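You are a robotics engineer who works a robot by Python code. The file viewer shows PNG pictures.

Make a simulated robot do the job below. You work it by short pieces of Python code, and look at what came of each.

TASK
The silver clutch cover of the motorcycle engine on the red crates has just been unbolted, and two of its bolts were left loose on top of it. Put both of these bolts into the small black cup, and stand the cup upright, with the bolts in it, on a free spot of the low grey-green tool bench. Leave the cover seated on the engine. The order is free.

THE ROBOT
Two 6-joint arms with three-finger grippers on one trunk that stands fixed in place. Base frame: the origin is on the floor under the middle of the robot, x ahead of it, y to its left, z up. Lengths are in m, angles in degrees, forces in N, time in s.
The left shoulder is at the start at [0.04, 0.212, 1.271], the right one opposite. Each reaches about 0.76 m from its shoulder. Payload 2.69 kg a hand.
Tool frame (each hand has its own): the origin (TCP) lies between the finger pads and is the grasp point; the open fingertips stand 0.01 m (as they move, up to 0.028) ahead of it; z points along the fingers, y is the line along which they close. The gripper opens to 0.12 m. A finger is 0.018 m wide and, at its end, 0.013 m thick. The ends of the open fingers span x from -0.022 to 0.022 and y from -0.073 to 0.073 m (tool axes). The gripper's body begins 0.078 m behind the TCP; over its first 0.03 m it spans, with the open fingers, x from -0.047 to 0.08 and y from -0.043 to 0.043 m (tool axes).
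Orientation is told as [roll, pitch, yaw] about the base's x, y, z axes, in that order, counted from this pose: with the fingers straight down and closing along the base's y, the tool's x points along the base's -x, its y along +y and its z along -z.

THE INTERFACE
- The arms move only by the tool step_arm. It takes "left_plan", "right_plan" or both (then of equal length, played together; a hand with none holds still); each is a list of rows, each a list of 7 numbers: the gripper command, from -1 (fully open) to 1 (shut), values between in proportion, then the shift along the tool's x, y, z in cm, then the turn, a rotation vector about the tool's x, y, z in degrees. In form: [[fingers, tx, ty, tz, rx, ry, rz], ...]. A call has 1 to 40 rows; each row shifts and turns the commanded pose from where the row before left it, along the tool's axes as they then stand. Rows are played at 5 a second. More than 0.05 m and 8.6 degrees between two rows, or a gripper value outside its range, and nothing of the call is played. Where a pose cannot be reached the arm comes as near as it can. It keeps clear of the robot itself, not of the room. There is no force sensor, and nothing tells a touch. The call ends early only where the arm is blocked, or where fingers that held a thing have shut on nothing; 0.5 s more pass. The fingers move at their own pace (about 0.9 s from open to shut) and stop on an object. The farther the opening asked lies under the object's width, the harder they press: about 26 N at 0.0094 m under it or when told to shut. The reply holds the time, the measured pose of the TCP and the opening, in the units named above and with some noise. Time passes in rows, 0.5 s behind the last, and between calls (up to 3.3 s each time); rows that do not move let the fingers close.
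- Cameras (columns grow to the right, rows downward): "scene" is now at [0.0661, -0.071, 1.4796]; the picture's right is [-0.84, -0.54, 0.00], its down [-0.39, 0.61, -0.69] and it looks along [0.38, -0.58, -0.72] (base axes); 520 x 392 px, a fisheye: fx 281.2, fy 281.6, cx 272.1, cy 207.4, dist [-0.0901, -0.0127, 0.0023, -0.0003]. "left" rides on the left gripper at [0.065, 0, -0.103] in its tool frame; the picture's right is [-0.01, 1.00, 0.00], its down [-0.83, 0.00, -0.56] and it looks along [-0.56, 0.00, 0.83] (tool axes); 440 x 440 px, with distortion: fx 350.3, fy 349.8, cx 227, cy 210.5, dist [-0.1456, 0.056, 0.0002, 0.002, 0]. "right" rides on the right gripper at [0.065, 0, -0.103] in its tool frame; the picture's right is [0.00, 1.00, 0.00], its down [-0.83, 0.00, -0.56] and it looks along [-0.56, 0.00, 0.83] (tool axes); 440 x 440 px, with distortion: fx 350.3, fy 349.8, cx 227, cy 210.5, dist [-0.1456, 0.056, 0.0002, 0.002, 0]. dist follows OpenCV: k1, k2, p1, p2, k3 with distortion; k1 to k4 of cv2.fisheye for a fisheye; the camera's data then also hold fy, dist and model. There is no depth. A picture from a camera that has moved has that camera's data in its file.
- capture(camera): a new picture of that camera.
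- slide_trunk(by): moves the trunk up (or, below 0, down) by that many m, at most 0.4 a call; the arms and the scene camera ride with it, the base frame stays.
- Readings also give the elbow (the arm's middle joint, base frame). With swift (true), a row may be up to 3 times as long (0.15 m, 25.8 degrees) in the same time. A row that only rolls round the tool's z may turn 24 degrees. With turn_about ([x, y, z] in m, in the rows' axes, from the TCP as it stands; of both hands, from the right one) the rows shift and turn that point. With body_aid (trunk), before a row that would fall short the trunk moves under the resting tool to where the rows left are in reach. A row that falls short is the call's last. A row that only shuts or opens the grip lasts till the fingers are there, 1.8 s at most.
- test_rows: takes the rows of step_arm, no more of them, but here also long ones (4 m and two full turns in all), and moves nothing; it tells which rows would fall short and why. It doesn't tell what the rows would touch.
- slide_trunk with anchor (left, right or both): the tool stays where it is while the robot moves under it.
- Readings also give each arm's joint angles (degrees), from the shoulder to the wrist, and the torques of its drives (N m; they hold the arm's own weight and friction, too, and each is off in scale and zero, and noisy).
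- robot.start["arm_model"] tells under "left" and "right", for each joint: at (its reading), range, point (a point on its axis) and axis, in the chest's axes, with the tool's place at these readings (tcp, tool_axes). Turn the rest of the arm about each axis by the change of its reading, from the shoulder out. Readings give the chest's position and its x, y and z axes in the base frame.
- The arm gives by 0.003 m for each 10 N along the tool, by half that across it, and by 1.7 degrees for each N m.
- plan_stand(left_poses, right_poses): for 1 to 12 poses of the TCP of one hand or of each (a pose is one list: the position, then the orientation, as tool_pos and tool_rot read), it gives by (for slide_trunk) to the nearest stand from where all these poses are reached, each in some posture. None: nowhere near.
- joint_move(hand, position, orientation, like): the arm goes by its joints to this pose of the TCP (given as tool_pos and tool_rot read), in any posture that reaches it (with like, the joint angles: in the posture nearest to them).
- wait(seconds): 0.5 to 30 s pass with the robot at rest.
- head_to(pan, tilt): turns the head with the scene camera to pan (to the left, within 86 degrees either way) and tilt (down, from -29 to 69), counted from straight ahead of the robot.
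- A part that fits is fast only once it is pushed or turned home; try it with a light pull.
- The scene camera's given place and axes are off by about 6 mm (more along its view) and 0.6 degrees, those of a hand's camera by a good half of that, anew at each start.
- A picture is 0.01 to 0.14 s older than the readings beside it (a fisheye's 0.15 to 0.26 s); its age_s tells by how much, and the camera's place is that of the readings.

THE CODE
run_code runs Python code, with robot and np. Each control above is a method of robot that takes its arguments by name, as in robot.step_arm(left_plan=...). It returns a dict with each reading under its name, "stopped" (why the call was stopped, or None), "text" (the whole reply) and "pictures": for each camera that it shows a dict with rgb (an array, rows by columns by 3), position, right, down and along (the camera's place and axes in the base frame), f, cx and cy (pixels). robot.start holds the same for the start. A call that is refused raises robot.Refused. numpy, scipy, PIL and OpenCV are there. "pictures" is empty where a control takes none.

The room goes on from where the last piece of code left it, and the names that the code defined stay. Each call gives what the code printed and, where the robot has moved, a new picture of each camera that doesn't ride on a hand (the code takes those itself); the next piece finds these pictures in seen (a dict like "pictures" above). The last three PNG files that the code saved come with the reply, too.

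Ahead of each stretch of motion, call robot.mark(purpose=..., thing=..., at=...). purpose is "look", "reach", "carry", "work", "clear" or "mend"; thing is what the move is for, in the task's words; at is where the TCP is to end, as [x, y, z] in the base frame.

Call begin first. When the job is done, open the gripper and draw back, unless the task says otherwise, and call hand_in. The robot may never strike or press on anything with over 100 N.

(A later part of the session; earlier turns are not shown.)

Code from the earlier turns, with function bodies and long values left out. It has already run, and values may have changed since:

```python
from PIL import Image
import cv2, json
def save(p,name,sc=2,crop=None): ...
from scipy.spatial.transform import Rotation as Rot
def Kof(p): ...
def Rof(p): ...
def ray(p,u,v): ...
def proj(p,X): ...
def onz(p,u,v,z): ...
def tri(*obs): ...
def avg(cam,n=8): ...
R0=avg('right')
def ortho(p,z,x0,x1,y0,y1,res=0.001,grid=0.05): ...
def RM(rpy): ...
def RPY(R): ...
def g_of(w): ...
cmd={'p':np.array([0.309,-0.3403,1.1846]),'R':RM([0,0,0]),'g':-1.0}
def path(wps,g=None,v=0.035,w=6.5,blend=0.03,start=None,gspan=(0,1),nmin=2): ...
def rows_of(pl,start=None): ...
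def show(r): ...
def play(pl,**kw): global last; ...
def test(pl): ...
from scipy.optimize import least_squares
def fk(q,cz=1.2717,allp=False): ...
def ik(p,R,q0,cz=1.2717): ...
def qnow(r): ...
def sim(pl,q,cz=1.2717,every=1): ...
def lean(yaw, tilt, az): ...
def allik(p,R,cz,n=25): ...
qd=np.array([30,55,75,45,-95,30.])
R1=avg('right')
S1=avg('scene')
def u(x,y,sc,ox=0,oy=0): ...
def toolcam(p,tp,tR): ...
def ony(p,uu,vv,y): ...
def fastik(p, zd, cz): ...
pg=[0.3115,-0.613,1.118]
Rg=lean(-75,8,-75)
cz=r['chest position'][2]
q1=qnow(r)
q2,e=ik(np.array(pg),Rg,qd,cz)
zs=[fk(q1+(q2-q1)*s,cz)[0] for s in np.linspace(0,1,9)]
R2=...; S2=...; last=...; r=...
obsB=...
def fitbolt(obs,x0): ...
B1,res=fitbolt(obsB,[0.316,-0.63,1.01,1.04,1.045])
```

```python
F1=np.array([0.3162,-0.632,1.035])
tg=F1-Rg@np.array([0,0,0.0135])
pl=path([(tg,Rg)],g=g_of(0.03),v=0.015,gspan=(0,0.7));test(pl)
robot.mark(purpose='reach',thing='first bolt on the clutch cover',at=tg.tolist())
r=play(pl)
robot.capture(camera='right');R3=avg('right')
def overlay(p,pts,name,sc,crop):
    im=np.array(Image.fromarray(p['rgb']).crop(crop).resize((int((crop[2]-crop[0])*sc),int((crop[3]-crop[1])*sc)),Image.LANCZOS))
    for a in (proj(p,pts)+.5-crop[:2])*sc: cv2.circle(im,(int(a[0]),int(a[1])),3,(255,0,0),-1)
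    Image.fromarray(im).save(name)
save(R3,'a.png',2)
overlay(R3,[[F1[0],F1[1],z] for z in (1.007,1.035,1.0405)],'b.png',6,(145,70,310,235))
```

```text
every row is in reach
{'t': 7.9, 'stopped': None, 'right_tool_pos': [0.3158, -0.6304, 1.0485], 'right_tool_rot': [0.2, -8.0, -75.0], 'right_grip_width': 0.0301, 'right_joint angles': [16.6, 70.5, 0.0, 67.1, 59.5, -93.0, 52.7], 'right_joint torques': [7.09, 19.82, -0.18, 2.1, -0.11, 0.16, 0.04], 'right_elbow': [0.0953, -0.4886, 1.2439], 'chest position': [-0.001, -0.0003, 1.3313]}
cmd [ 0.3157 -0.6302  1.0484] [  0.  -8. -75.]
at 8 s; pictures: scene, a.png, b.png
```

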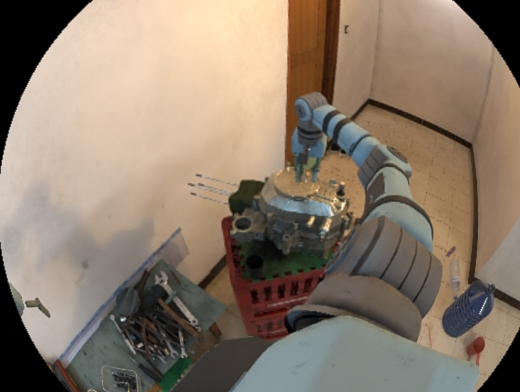

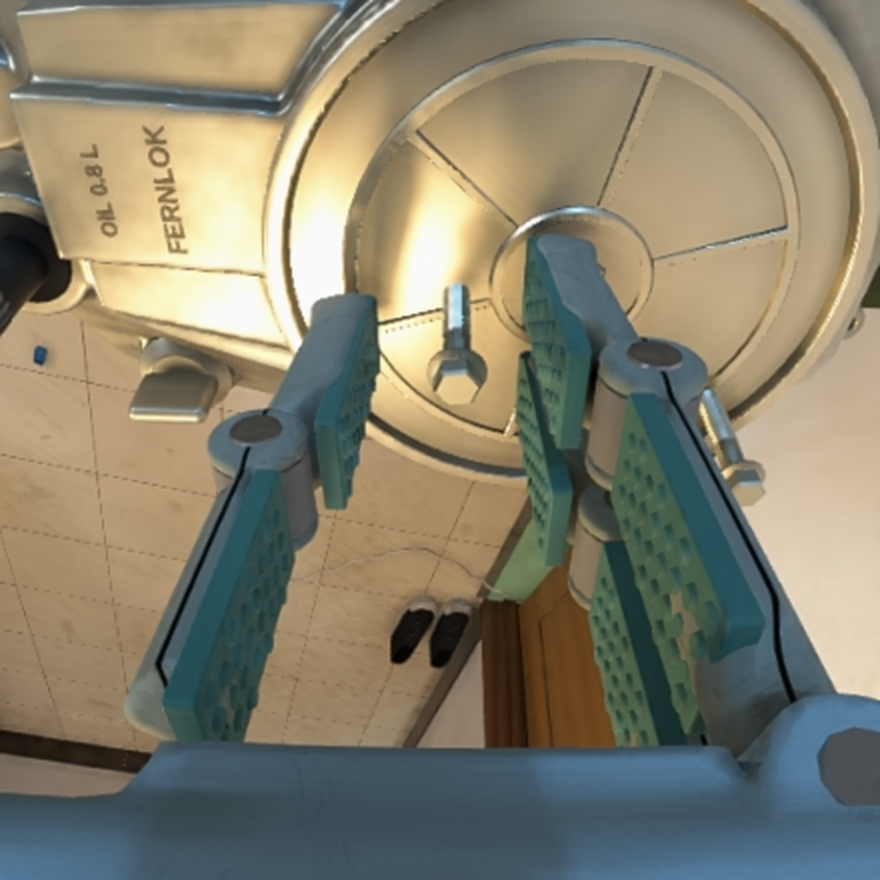

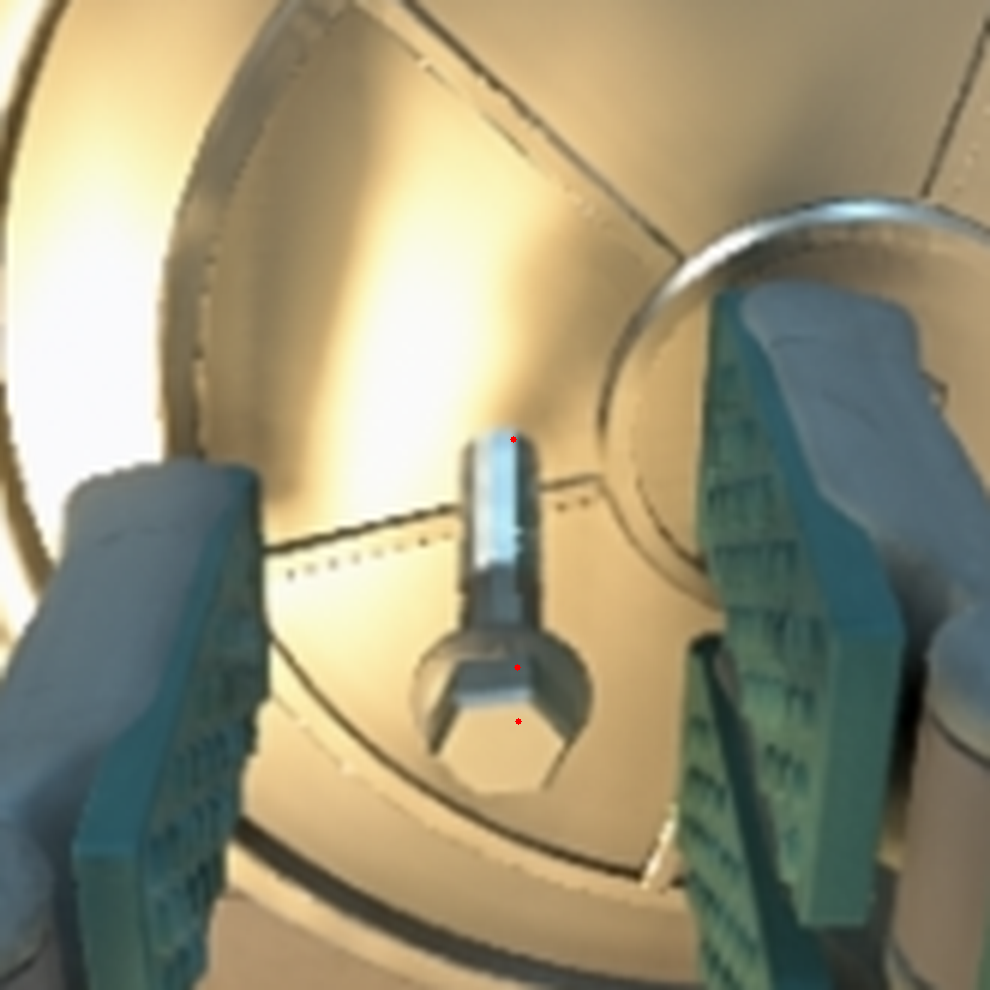

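```python
obsB3=obsB+[(R3,[u(499,462,6,145,70),u(502,695,6,145,70),u(502,748,6,145,70)])]
B1,res=fitbolt(obsB3,B1);print(B1,res)
for p,w in [(R3,30),(R2,20.0),(R1,16.2)]:
    d=(np.array([B1[0],B1[1],B1[3]])-p['position'])@p['along'];print('flange dia',w*d/350.3)
print('tool coords of flange',cmd['R'].T@(np.array([B1[0],B1[1],B1[3]])-cmd['p']))
TC=toolcam(R3,cmd['p'],cmd['R']);print(TC['position'],TC['right'],TC['along'])
for nm,y,ptsx in [('single',-0.015,[(262,475),(270,688),(135,852)]),('pairA',0.015,[(712,295),(698,530),(803,922),(832,640)]),('pairB',0.015,[(690,645),(678,835)])]:
    print(nm,[ony(TC,*u(a,b,6,145,70),y) for a,b in ptsx])
obsC=[(R1,[u(811,523,8,150,110),u(826,704,8,150,110),u(828,737,8,150,110)]),(R3,[u(706,396,2),u(741,480,2),u(749,490,2)])]
print(fitbolt(obsC,[0.385,-0.645,1.007,1.035,1.04]))
save(R3,'a.png',10,(330,180,400,265))
```

```text
[ 0.3148 -0.6288  1.015   1.0418  1.047 ] [-1.   0.8 -0.9  0.7 -0.7  0.2 -1.4  0.5 -2.   0.4 -2.2  0.6  1.5 -1.
  1.5 -0.8  1.6 -0.7]
flange dia 0.010783618348345169
flange dia 0.010857475418289521
flange dia 0.010508430756668368
tool coords of flange [ 0.0025 -0.0005  0.0063]
[ 0.0647 -0.0022 -0.1035] [ 0.0042  1.     -0.0038] [-0.5564  0.0055  0.8309]
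single [array([ 0.0154, -0.015 ,  0.0086]), array([ 0.0026, -0.015 ,  0.0063]), array([ 0.0217, -0.015 , -0.0397])]
pairA [array([0.0121, 0.015 , 0.05  ]), array([-0.0075,  0.015 ,  0.0501]), array([-0.0013,  0.015 , -0.0123]), array([ 0.0158,  0.015 , -0.0122])]
pairB [array([-0.0184,  0.015 ,  0.0509]), array([-0.0376,  0.015 ,  0.051 ])]
(array([ 0.385 , -0.6453,  1.0069,  1.0364,  1.0401]), array([-0.9,  1.2, -0.7,  1.3, -0.7,  0.4,  0.9, -1. ,  0.9, -1. , -0.6,
        0.1]))
at 8 s; pictures: a.png
```

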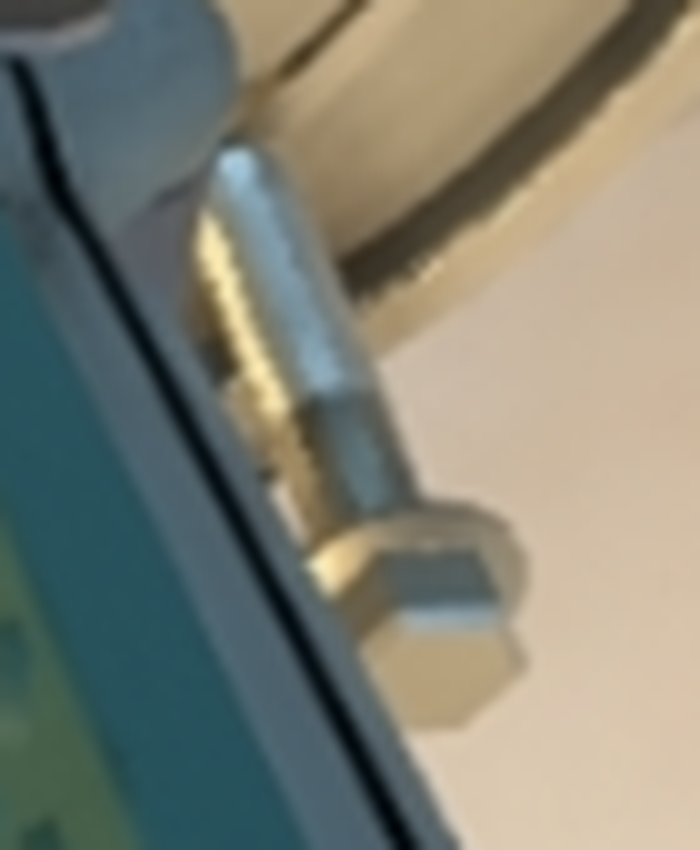

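```python
poses={'R0':(R0,np.array([0.309,-0.3403,1.1846]),RM([0,0,0])),'R1':(R1,np.array([0.3305,-0.5748,1.1448]),RM([0,-7,-64.85])),'R2':(R2,np.array([0.3116,-0.6134,1.118]),RM([0,-8,-74.85])),'R3':(R3,np.array([0.3158,-0.6303,1.0484]),RM([0.1,-8,-75]))}
TCs=[toolcam(*v) for v in poses.values()]
for t in TCs: print(t['position'],t['right'],t['along'])
for i in range(4):
    r=robot.capture(camera='right');print(r['pictures']['right']['position'],r['text'][:200])
MR=Rot.from_matrix([Rof(t) for t in TCs]).mean().as_matrix();MP=np.array([0.065,0,-0.103])
def fixcam(p,tp,tR):
    q=dict(p);q['position']=tp+tR@MP
    A=tR@MR;q['right'],q['down'],q['along']=A.T
    return q
R0f,R1f,R2f,R3f=[fixcam(*v) for v in poses.values()]
ob=[(R2f,obsB3[0][1]),(R1f,obsB3[1][1]),(R3f,obsB3[2][1])]
B1,res=fitbolt(ob,B1);print(B1,res)
print('tool coords of flange',cmd['R'].T@(np.array([B1[0],B1[1],B1[3]])-cmd['p']))
for p,w in [(R3f,30),(R2f,20.0),(R1f,16.2)]:
    d=(np.array([B1[0],B1[1],B1[3]])-p['position'])@p['along'];print('flange dia',w*d/350.3)
TC=fixcam(R3,np.zeros(3),np.eye(3))
for nm,ptsx in [('single',[(262,475),(270,688)]),('pairA',[(712,295),(698,530)]),('pairB',[(690,645),(678,835)])]:
    print(nm,[onz(TC,*u(a,b,6,145,70),0.028) for a,b in ptsx])
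obsC=[(R1f,[u(811,523,8,150,110),u(826,704,8,150,110),u(828,737,8,150,110)]),(R3f,[u(240,200,10,330,180),u(415,595,10,330,180),u(440,675,10,330,180)])]
print(fitbolt(obsC,[0.385,-0.645,1.007,1.035,1.04]))
```

```text
[ 0.0661 -0.0006 -0.103 ] [0.0041 1.     0.0009] [-0.5573  0.0015  0.8303]
[ 0.0643 -0.0005 -0.1035] [ 0.0047  1.     -0.0023] [-0.555   0.0044  0.8318]
[ 0.0661  0.0004 -0.1037] [0.0037 1.0001 0.0014] [-0.5572  0.0008  0.8304]
[ 0.0649 -0.002  -0.1035] [ 0.0042  1.     -0.0021] [-0.5564  0.004   0.8309]
[ 0.2933 -0.5549  1.1419] taken
[ 0.2933 -0.5549  1.1419] taken
[ 0.2933 -0.5549  1.1419] taken
[ 0.2933 -0.5549  1.1419] taken
[ 0.3159 -0.6288  1.0144  1.0412  1.0463] [ 0.7 -0.3  1.  -0.5  1.3 -1.   0.2  1.2 -0.3  1.2 -0.5  1.3 -0.4 -0.5
 -0.8 -0.3 -0.7 -0.1]
tool coords of flange [0.0023 0.0005 0.0069]
flange dia 0.010804512333870383
flange dia 0.010827399371356738
flange dia 0.010541467414622833
single [array([ 0.0074, -0.0154,  0.028 ]), array([-0.0092, -0.0157,  0.028 ])]
pairA [array([0.0201, 0.0142, 0.028 ]), array([0.0034, 0.0142, 0.028 ])]
pairB [array([-0.0056,  0.0141,  0.028 ]), array([-0.0217,  0.0141,  0.028 ])]
(array([ 0.3826, -0.6409,  1.0137,  1.0407,  1.0452]), array([-0.4,  1.4, -0.4,  0.2, -0.3,  0.1,  0.5, -1. , -0.3,  0. ,  0.4,
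       -0.2]))
at 8 s; pictures: none, as the robot has not moved
```

```python
def grip(ws):
    return play([(cmd['p'],cmd['R'],g_of(w)) for w in ws])
r=grip([0.018,0.010,0.003])
R4=avg('right');save(R4,'a.png',6,(145,70,310,235))
```

```text
{'t': 9.4, 'stopped': None, 'right_tool_pos': [0.3159, -0.6308, 1.0485], 'right_tool_rot': [0.2, -8.0, -75.0], 'right_grip_width': 0.0083, 'right_joint angles': [17.1, 70.2, 0.0, 66.8, 59.1, -93.2, 52.4], 'right_joint torques': [7.2, 18.81, -0.18, 2.03, -0.1, 0.11, 0.02], 'right_elbow': [0.0969, -0.4886, 1.2427], 'chest position': [-0.0011, -0.0002, 1.3313]}
cmd [ 0.3157 -0.6302  1.0484] [  0.  -8. -75.]
at 9 s; pictures: scene, a.png
```

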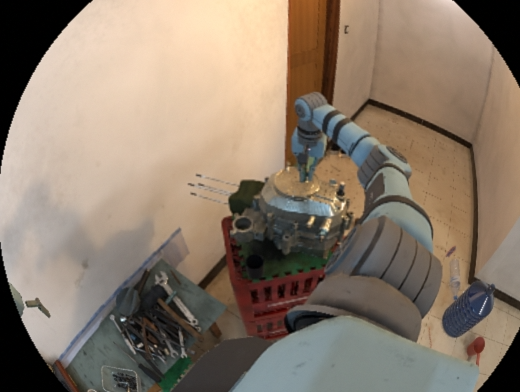

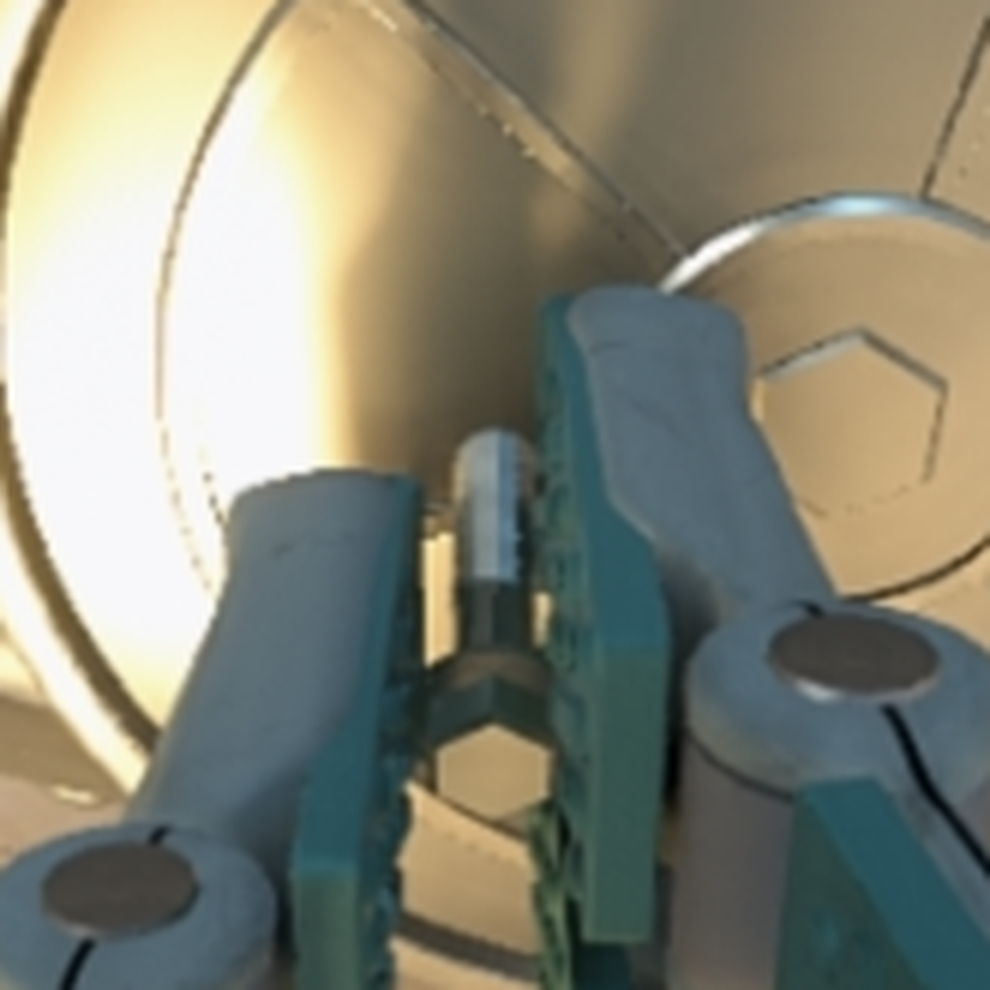

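```python
Rc=lean(-52,15,-52)
hov=np.array([0.347,-0.411,0.925])
pl=path([(cmd['p']+[0,0.003,0.04],Rg),([0.338,-0.53,1.085],lean(-60,10,-60)),([0.348,-0.43,1.05],lean(-45,14,-45)),(hov,Rc)],v=0.035,blend=0.03)
cz=1.3313
sim(pl,qnow(last),cz);t=robot.test_rows(right_plan=rows_of(pl))['text'];print(t)
if t.startswith('every'):
    robot.mark(purpose='carry',thing='first bolt, to the small black cup',at=[0.355,-0.42,0.87])
    r=play(pl)
    def here(r): return (np.array(r['right_tool_pos'])+cmd['p'])/2, Rot.from_matrix([RM(r['right_tool_rot']),cmd['R']]).mean().as_matrix()
    robot.capture(camera='right');R5=fixcam(avg('right'),*here(r));S5=avg('scene');save(R5,'a.png',2.4)
```

```text
0 [ 0.3157 -0.629   1.0644] [ 19.  71.  68.  59. -96.  53.] 0.0 elbow [ 0.096 -0.489  1.251]
1 [ 0.3172 -0.6216  1.0785] [ 18.  73.  71.  61. -97.  54.] 0.0 elbow [ 0.093 -0.492  1.258]
2 [ 0.3208 -0.6052  1.0868] [ 16.  75.  77.  64. -97.  57.] 0.0 elbow [ 0.087 -0.495  1.265]
3 [ 0.3269 -0.5784  1.0867] [ 12.  76.  84.  67. -96.  61.] 0.0 elbow [ 0.081 -0.497  1.269]
4 [ 0.3336 -0.5485  1.0852] [ 10.  76.  92.  67. -96.  63.] 0.0 elbow [ 0.08  -0.496  1.265]
5 [ 0.3389 -0.5176  1.0798] [ 10.  73.  99.  65. -98.  65.] 0.0 elbow [ 0.081 -0.493  1.254]
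6 [ 0.3424 -0.4863  1.0697] [  9.  70. 106.  62. -99.  67.] 0.0 elbow [ 0.083 -0.487  1.235]
7 [ 0.3455 -0.4553  1.0587] [   9.   64.  112.   56. -103.   66.] 0.0 elbow [ 0.088 -0.475  1.208]
8 [ 0.3474 -0.4335  1.0409] [   9.   57.  115.   50. -106.   64.] 0.0 elbow [ 0.092 -0.459  1.179]
9 [ 0.3477 -0.4246  1.0142] [   7.   52.  114.   43. -105.   63.] 0.0 elbow [ 0.089 -0.443  1.155]
10 [ 0.3475 -0.4203  0.9862] [   5.   47.  112.   37. -103.   62.] 0.0 elbow [ 0.084 -0.427  1.135]
11 [ 0.3473 -0.4166  0.9615] [   4.   43.  110.   32. -101.   61.] 0.0 elbow [ 0.08  -0.412  1.119]
12 [ 0.3471 -0.4134  0.9408] [  3.  40. 108.  28. -99.  60.] 0.0 elbow [ 0.078 -0.399  1.107]
13 [ 0.347 -0.411  0.925] [  2.  37. 106.  25. -97.  59.] 0.0 elbow [ 0.076 -0.389  1.099]
every row is in reach
{'t': 12.7, 'stopped': None, 'right_tool_pos': [0.3477, -0.413, 0.9264], 'right_tool_rot': [0.0, -15.0, -51.7], 'right_grip_width': 0.0083, 'right_joint angles': [2.2, 37.8, 0.0, 105.9, 25.9, -97.1, 59.2], 'right_joint torques': [7.19, 11.16, -0.15, 3.59, -0.27, 0.23, 0.04], 'right_elbow': [0.0763, -0.3923, 1.1011], 'chest position': [-0.001, -0.0002, 1.3313]}
cmd [ 0.347 -0.411  0.925] [ -0. -15. -52.]
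at 13 s; pictures: scene, a.png
```

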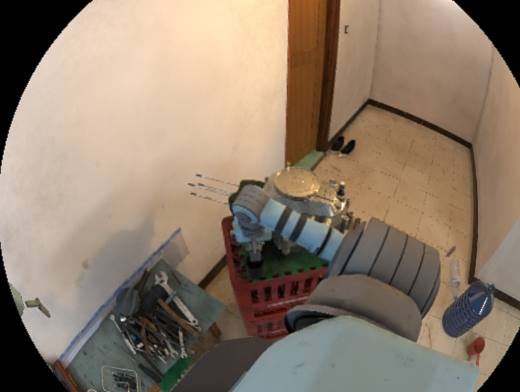

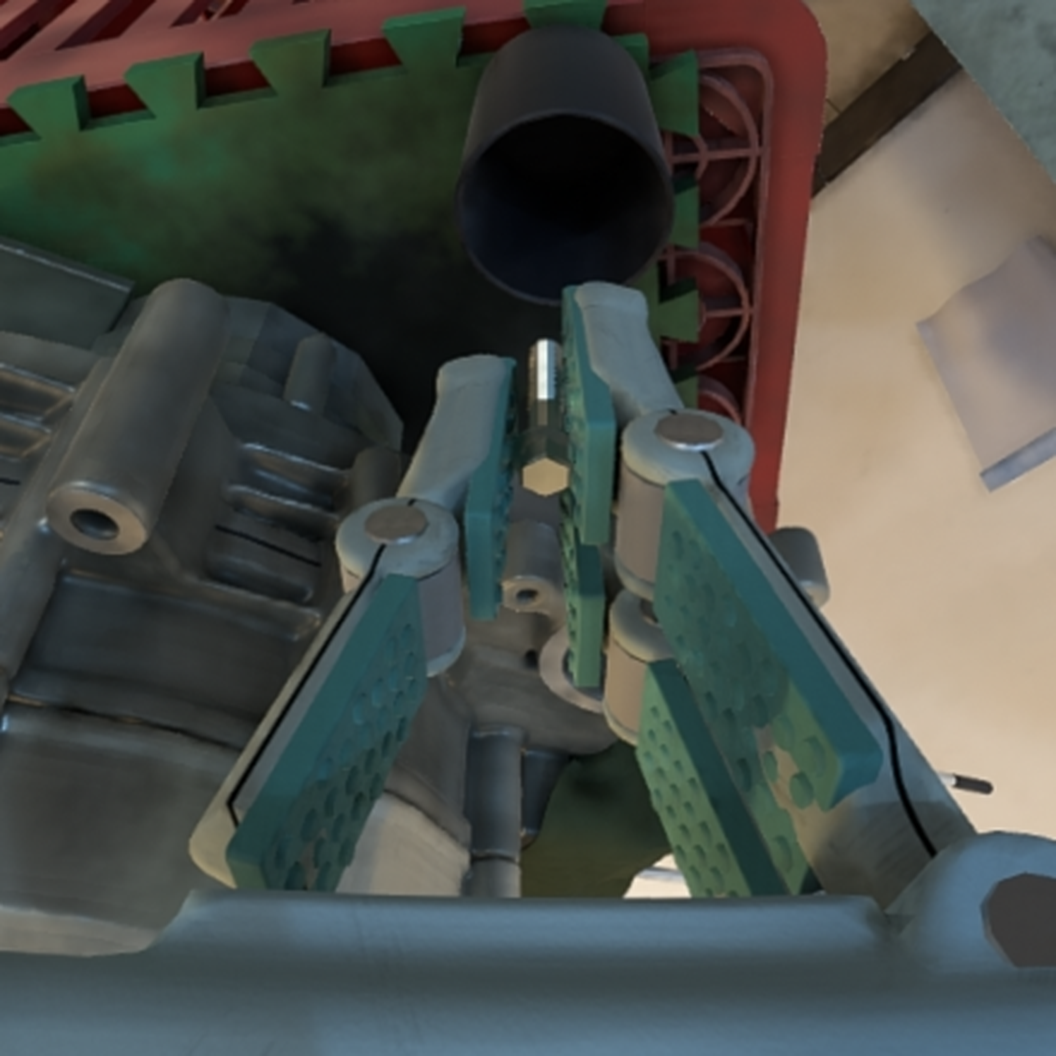

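```python
def gam(p,g=0.5):
    q=dict(p);q['rgb']=(255*(p['rgb']/255.)**g).astype(np.uint8);return q
rim5=[u(a,b,2.4) for a,b in [(456,205),(675,205),(565,111),(555,303),(490,140),(640,138),(487,273),(645,270)]]
rim0=[u(a,b,5,50,20) for a,b in [(468,340),(672,345),(570,242),(575,440)]]
def fitrim(obs,x0):
    def f(x): return np.array([(np.linalg.norm(onz(p,a,b,x[2])[:2]-x[:2])-x[3])/np.linalg.norm(p['position']-x[:3])*350 for p,o in obs for a,b in o])
    s=least_squares(f,x0);return s.x,s.fun.round(1)
C,res=fitrim([(R5,rim5),(R0f,rim0)],[0.357,-0.422,0.835,0.026]);print(C,res)
for z in [0.81,0.82,0.83,0.84]:
    for p,o in [(R5,rim5),(R0f,rim0)]:
        W=np.array([onz(p,a,b,z)[:2] for a,b in o]);s=least_squares(lambda x:np.linalg.norm(W-x[:2],axis=1)-x[2],[0.35,-0.42,0.026]);print(z,s.x)
print('boss',tri((R0f,*u(140,151,5,50,20)),(R5,*u(95,523,2.4))))
print('ear1',tri((R0f,*u(325,547,5,50,20)),(R5,*u(527,598,2.4))))
print('tooth',tri((R0f,*u(514,592,5,50,20)),(R5,*u(697,342,2.4))),tri((R0f,*u(593,504,5,50,20)),(R5,*u(698,248,2.4))),tri((R0f,*u(677,412,5,50,20)),(R5,*u(699,137,2.4))))
th=np.linspace(0,2*np.pi,24,endpoint=False)
circ=lambda c,z,r:np.c_[c[0]+r*np.cos(th),c[1]+r*np.sin(th),np.full(24,z)]
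overlay(gam(R5),circ(C,C[2],C[3]),'a.png',6,(160,0,320,150))
overlay(gam(R0f),circ(C,C[2],C[3]),'b.png',10,(125,45,215,135))
save(S5,'c.png',6,(215,145,365,295))
```

```text
[ 0.3642 -0.4251  0.8124  0.0276] [ 0.7  0.9 -0.1  0.  -0.2 -0.3 -0.4 -0.2  0.4 -0.1 -0.2 -0.7]
0.81 [ 0.3651 -0.4261  0.0279]
0.81 [ 0.3644 -0.4258  0.0275]
0.82 [ 0.3615 -0.4218  0.0265]
0.82 [ 0.3619 -0.4241  0.0269]
0.83 [ 0.3578 -0.4176  0.0251]
0.83 [ 0.3594 -0.4223  0.0263]
0.84 [ 0.3541 -0.4133  0.0237]
0.84 [ 0.3569 -0.4205  0.0257]
boss (array([ 0.2979, -0.4982,  0.9024]), [0.0001, 0.0001])
ear1 (array([ 0.3913, -0.4744,  0.8926]), [0.0001, 0.0001])
tooth (array([ 0.4608, -0.4617,  0.7504]), [0.0001, 0.0001]) (array([ 0.4317, -0.4331,  0.7491]), [0.0005, 0.0005]) (array([ 0.402 , -0.4041,  0.75  ]), [0.0009, 0.0009])
at 13 s; pictures: a.png, b.png, c.png
```

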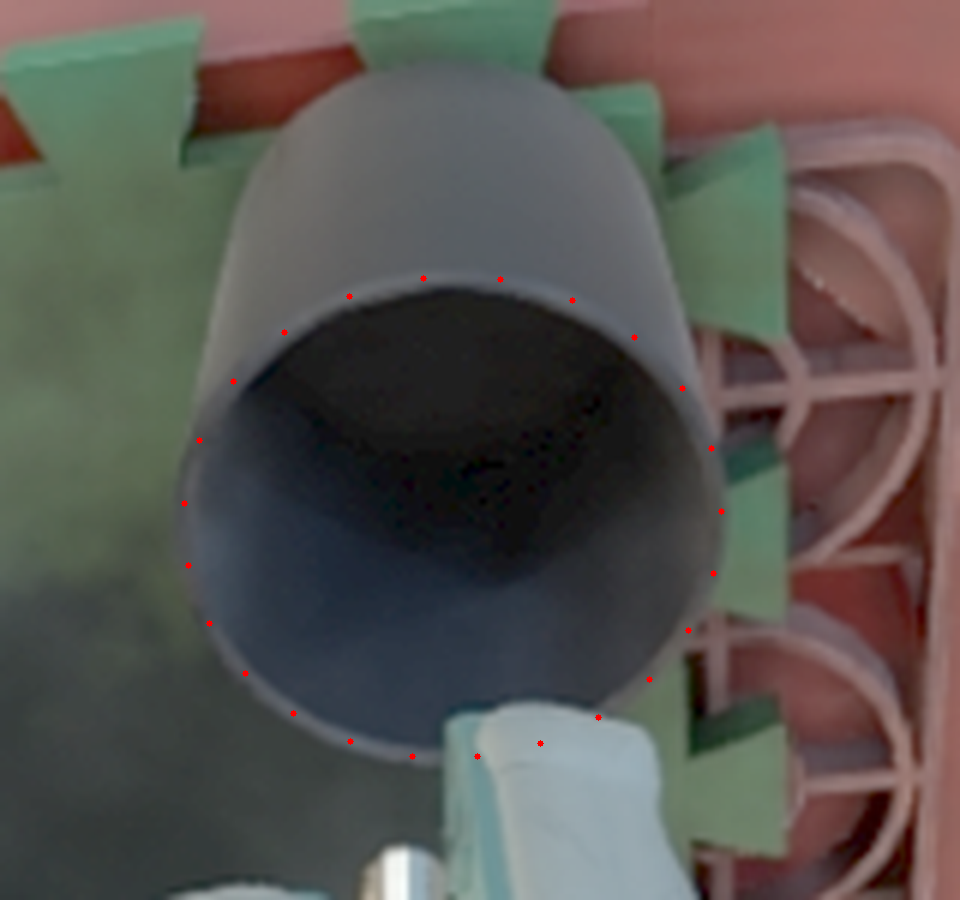

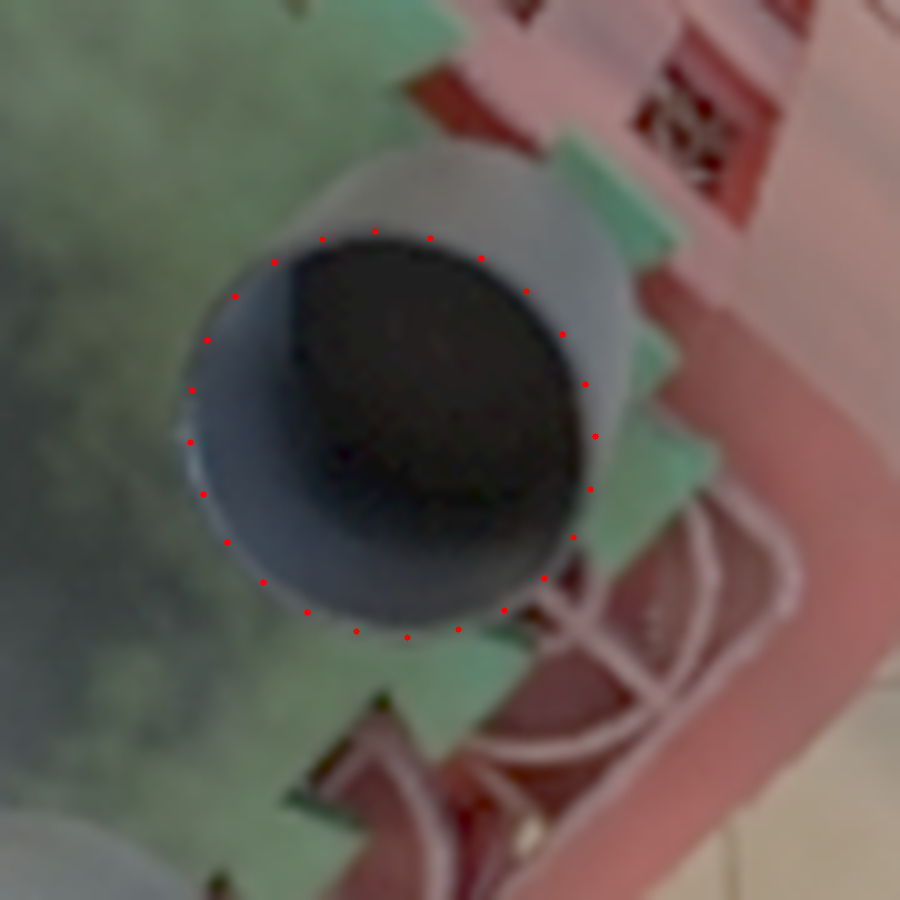

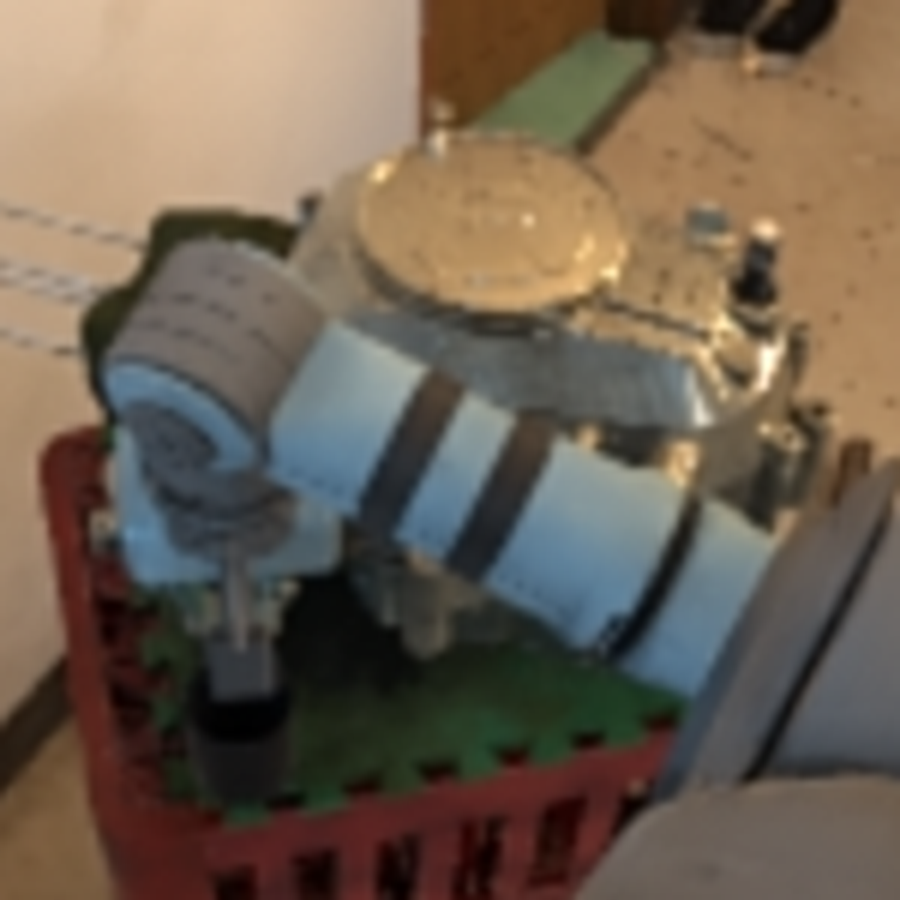

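```python
rel=np.array([C[0],C[1],0])-Rc@np.array([0.002,0,0.022]);rel[2]=0.850
pl=path([(rel,Rc)],v=0.02);test(pl)
robot.mark(purpose='carry',thing='first bolt, to the small black cup',at=rel.tolist())
r=play(pl)
robot.capture(camera='right');R6=fixcam(avg('right'),*here(r))
overlay(gam(R6,0.6),circ(C,C[2],C[3]),'a.png',2.4,(0,0,440,440))
```

```text
every row is in reach
{'t': 14.1, 'stopped': None, 'right_tool_pos': [0.3606, -0.4238, 0.8497], 'right_tool_rot': [0.0, -15.0, -51.7], 'right_grip_width': 0.0083, 'right_joint angles': [4.4, 30.1, 0.0, 86.8, 18.5, -82.0, 50.8], 'right_joint torques': [7.69, 10.68, -0.14, 3.91, -0.4, 0.19, 0.04], 'right_elbow': [0.086, -0.3582, 1.0789], 'chest position': [-0.001, -0.0, 1.3313]}
cmd [ 0.3619 -0.4221  0.85  ] [ -0. -15. -52.]
at 14 s; pictures: scene, a.png
```

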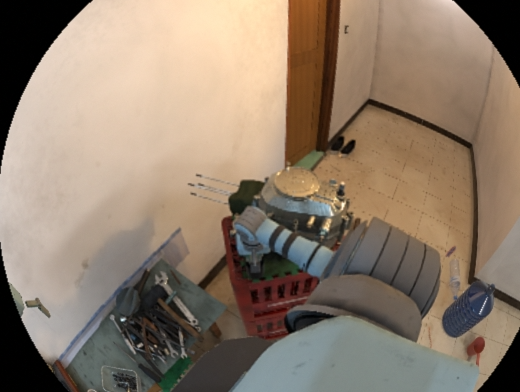

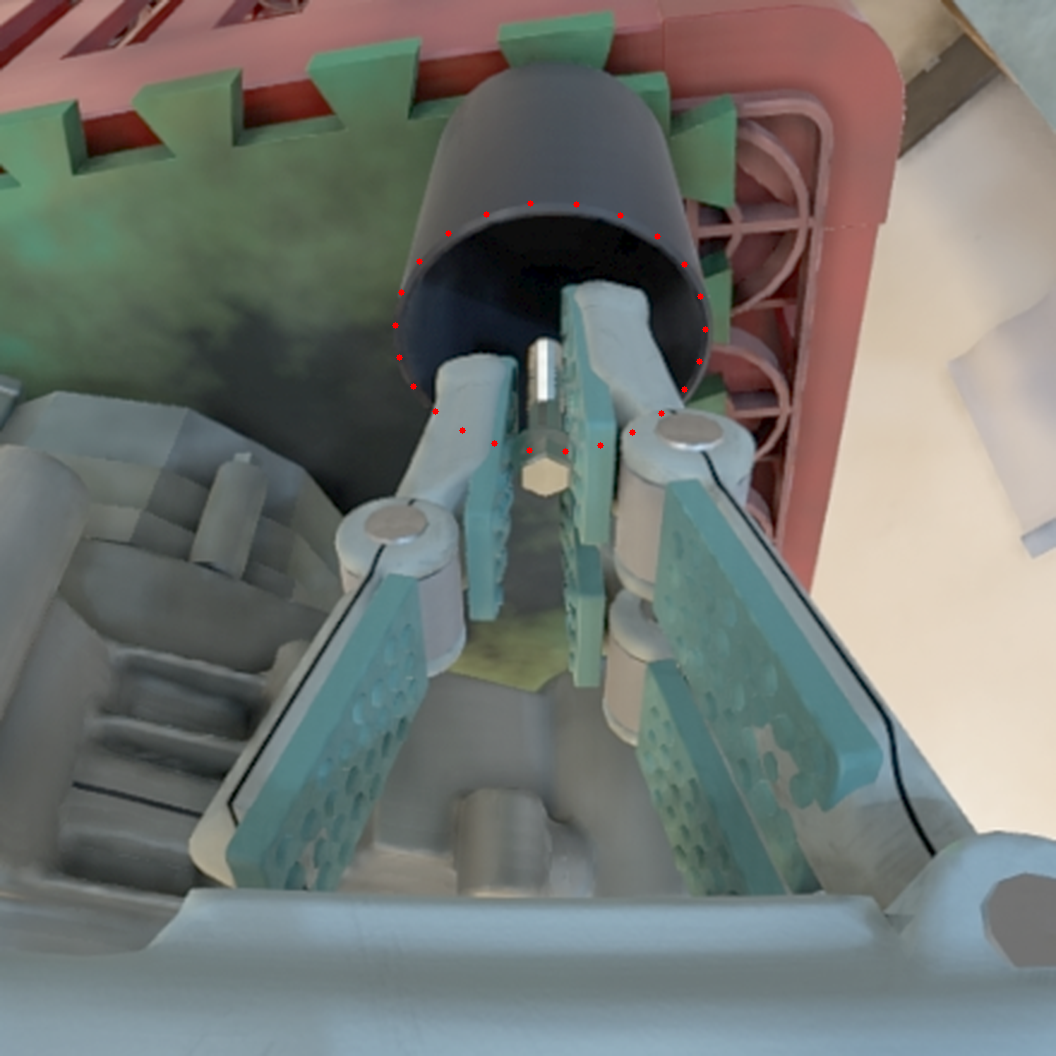

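```python
robot.mark(purpose='clear',thing='first bolt, in the small black cup',at=rel.tolist())
r=grip([0.016,0.032])
R7=fixcam(avg('right'),*here(r));save(gam(R7,0.5),'a.png',4,(120,0,340,220))
F2=np.array([0.3828,-0.6415,1.040]);Rg2=lean(-58,12,-58)
tg2=F2-Rg2@np.array([0,0,0.012]);pre2=tg2-Rg2@np.array([0,0,0.045])
pl=path([(hov,Rc),([0.350,-0.43,1.05],lean(-46,14,-46)),([0.362,-0.53,1.10],lean(-54,12,-54)),(pre2,Rg2)],v=0.035,blend=0.03)
sim(pl,qnow(last),cz);test(pl)
```

```text
{'t': 15.0, 'stopped': None, 'right_tool_pos': [0.3608, -0.424, 0.8492], 'right_tool_rot': [0.0, -15.0, -51.7], 'right_grip_width': 0.0318, 'right_joint angles': [4.5, 30.1, 0.0, 86.5, 18.4, -81.9, 50.7], 'right_joint torques': [8.01, 9.82, -0.14, 3.91, -0.29, 0.2, 0.03], 'right_elbow': [0.089, -0.3583, 1.0783], 'chest position': [-0.001, -0.0, 1.3313]}
cmd [ 0.3619 -0.4221  0.85  ] [ -0. -15. -52.]
0 [ 0.3587 -0.4197  0.8661] [  4.  31.  91.  19. -86.  53.] 0.0 elbow [ 0.083 -0.363  1.083]
1 [ 0.3545 -0.4166  0.887 ] [  3.  33.  97.  21. -90.  55.] 0.0 elbow [ 0.079 -0.372  1.088]
2 [ 0.3502 -0.4137  0.9118] [  2.  36. 103.  24. -95.  57.] 0.0 elbow [ 0.077 -0.384  1.095]
3 [ 0.3478 -0.4139  0.9402] [  3.  40. 107.  28. -99.  60.] 0.0 elbow [ 0.078 -0.399  1.107]
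4 [ 0.3481 -0.418   0.9713] [   4.   44.  111.   34. -102.   61.] 0.0 elbow [ 0.083 -0.417  1.125]
5 [ 0.3489 -0.423   1.0043] [   7.   50.  114.   41. -105.   63.] 0.0 elbow [ 0.089 -0.436  1.146]
6 [ 0.35   -0.4306  1.0366] [  10.   55.  115.   48. -107.   64.] 0.0 elbow [ 0.095 -0.452  1.171]
7 [ 0.3525 -0.451   1.0599] [  12.   60.  112.   53. -106.   64.] 0.0 elbow [ 0.097 -0.467  1.196]
8 [ 0.3561 -0.4812  1.0756] [  14.   64.  105.   57. -105.   61.] 0.0 elbow [ 0.098 -0.476  1.216]
9 [ 0.3597 -0.511   1.09  ] [  18.   66.   98.   58. -105.   57.] 0.0 elbow [ 0.104 -0.48   1.227]
10 [ 0.3635 -0.5403  1.0977] [  23.   66.   90.   56. -106.   51.] 0.0 elbow [ 0.112 -0.479  1.231]
11 [ 0.3675 -0.5685  1.0984] [  27.   64.   82.   52. -105.   45.] 0.0 elbow [ 0.123 -0.476  1.231]
12 [ 0.3711 -0.5938  1.0973] [  32.   62.   74.   47. -104.   38.] 0.0 elbow [ 0.136 -0.472  1.232]
13 [ 0.3742 -0.615   1.0964] [  38.   61.   65.   42. -103.   32.] 0.0 elbow [ 0.149 -0.468  1.235]
14 [ 0.3765 -0.6314  1.0958] [  43.   59.   58.   37. -102.   27.] 0.0 elbow [ 0.162 -0.464  1.24 ]
every row is in reach
at 15 s; pictures: scene, a.png
```

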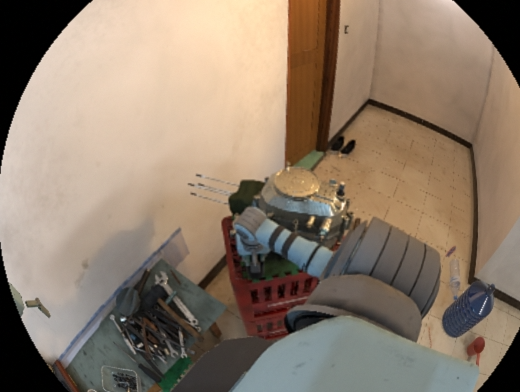

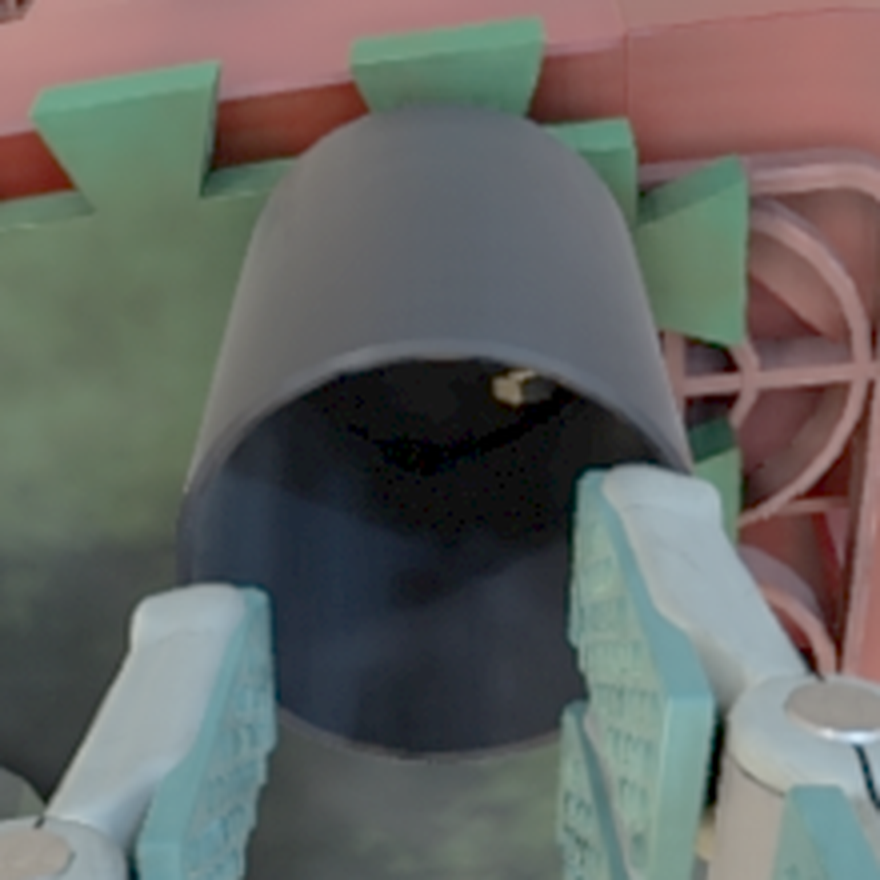

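```python
def rebase(): cmd.update(p=np.array(last['right_tool_pos']),R=RM(last['right_tool_rot']))
def here(r): return np.array(r['right_tool_pos']),RM(r['right_tool_rot'])
rebase()
pl=path([(hov,Rc),([0.350,-0.43,1.05],lean(-46,14,-46)),([0.362,-0.53,1.10],lean(-54,12,-54)),(pre2,Rg2)],v=0.035,blend=0.03)
robot.mark(purpose='reach',thing='second bolt on the clutch cover',at=tg2.tolist())
r=play(pl)
robot.capture(camera='right');R8raw=avg('right');R8=fixcam(R8raw,*here(r));print(R8raw['position'],R8['position'])
overlay(R8,[[F2[0],F2[1],z] for z in (1.013,1.040,1.0452)],'b.png',6,(145,50,310,215))
```

```text
{'t': 18.5, 'stopped': None, 'right_tool_pos': [0.3773, -0.631, 1.0975], 'right_tool_rot': [0.2, -11.5, -58.3], 'right_grip_width': 0.0318, 'right_joint angles': [43.6, 59.1, 0.0, 57.6, 36.9, -102.2, 26.8], 'right_joint torques': [10.46, 13.91, -0.21, 3.11, -0.16, 0.27, -0.05], 'right_elbow': [0.1638, -0.4633, 1.2411], 'chest position': [-0.0007, -0.0004, 1.3313]}
cmd [ 0.3765 -0.6314  1.0958] [  0. -12. -58.]
[ 0.3305 -0.5602  1.1844] [ 0.3327 -0.5595  1.1855]
at 18 s; pictures: scene, b.png
```

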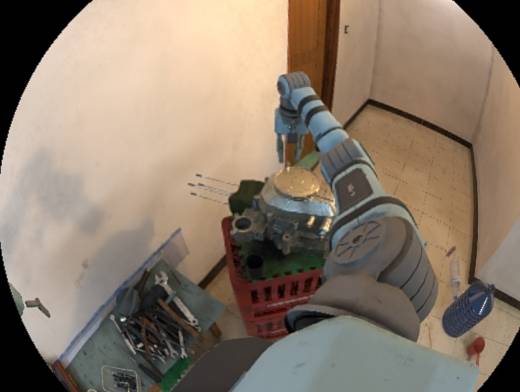

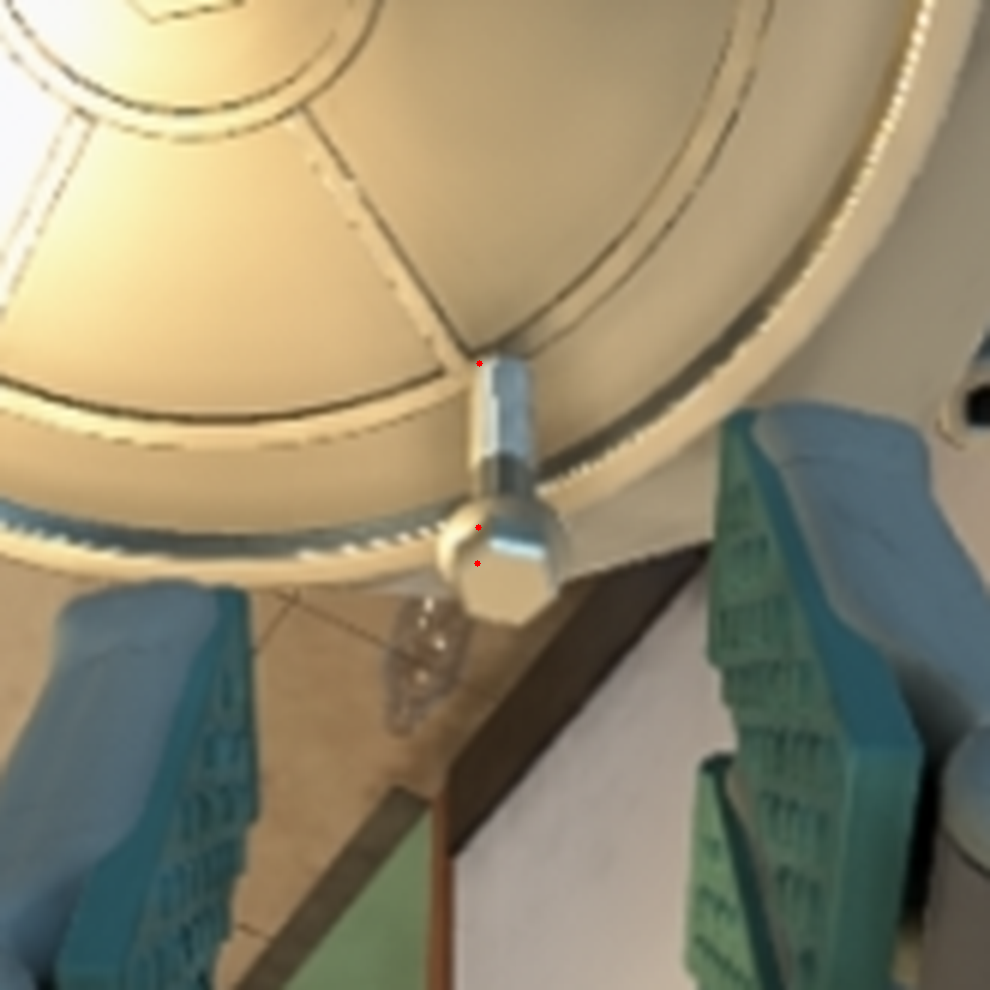

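```python
o8=(R8,[u(502,378,6,145,50),u(504,548,6,145,50),u(506,588,6,145,50)])
B2,res=fitbolt(obsC+[o8],[0.385,-0.645,1.007,1.035,1.04]);print(B2,res)
F2=onz(R8,*o8[1][1],1.040);print(F2,'dia',(F2-R8['position'])@R8['along']*133/6/350.3)
rebase()
tg2=F2-Rg2@np.array([0,0.0003,0.0125])
pl=path([(tg2,Rg2)],v=0.015)
robot.mark(purpose='reach',thing='second bolt on the clutch cover',at=tg2.tolist())
r=play(pl)
robot.capture(camera='right');R9=fixcam(avg('right'),*here(r))
overlay(R9,[[F2[0],F2[1],z] for z in (1.013,1.040,1.0452)],'b.png',6,(145,70,310,235))
```

```text
[ 0.3865 -0.6446  1.0077  1.036   1.041 ] [ 1.3  2.2  1.5  1.5  1.7  1.7  0.4 -1.6 -0.3 -0.6  0.6 -0.3 -1.2  0.1
 -1.3 -0.3 -1.6 -1.3]
[ 0.3857 -0.6421  1.04  ] dia 0.010885716763192256
{'t': 19.6, 'stopped': None, 'right_tool_pos': [0.385, -0.6406, 1.0501], 'right_tool_rot': [0.0, -12.2, -58.2], 'right_grip_width': 0.0318, 'right_joint angles': [42.3, 55.9, 0.0, 50.0, 34.1, -93.3, 24.1], 'right_joint torques': [10.22, 14.53, -0.17, 3.64, -0.03, 0.22, 0.04], 'right_elbow': [0.1725, -0.4535, 1.2255], 'chest position': [-0.001, -0.0003, 1.3313]}
cmd [ 0.384  -0.64    1.0522] [ -0. -12. -58.]
at 20 s; pictures: scene, b.png
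```

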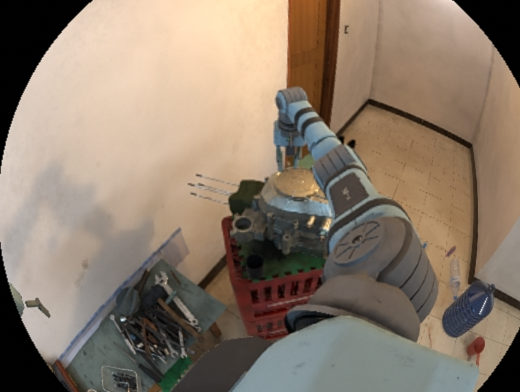

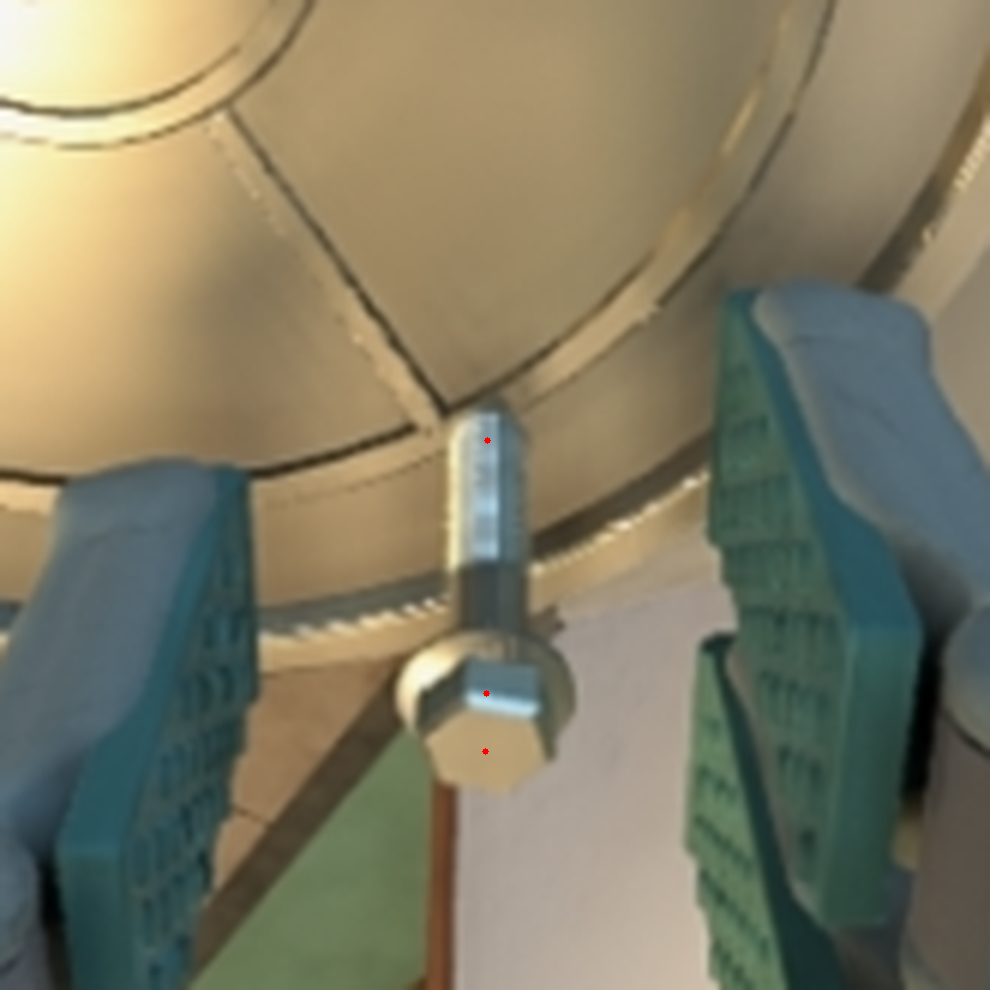

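```python
r=grip([0.018,0.010,0.003])
R10=avg('right');save(R10,'a.png',6,(145,70,310,235))
```

```text
{'t': 21.0, 'stopped': None, 'right_tool_pos': [0.383, -0.6384, 1.0518], 'right_tool_rot': [0.0, -12.8, -58.2], 'right_grip_width': 0.0094, 'right_joint angles': [41.0, 56.2, 0.0, 51.7, 34.9, -93.2, 25.1], 'right_joint torques': [10.74, 14.87, -0.24, 3.12, -0.12, 0.17, -0.07], 'right_elbow': [0.1684, -0.4567, 1.2291], 'chest position': [-0.0012, -0.0, 1.3313]}
cmd [ 0.384  -0.64    1.0522] [ -0. -12. -58.]
at 21 s; pictures: scene, a.png
```

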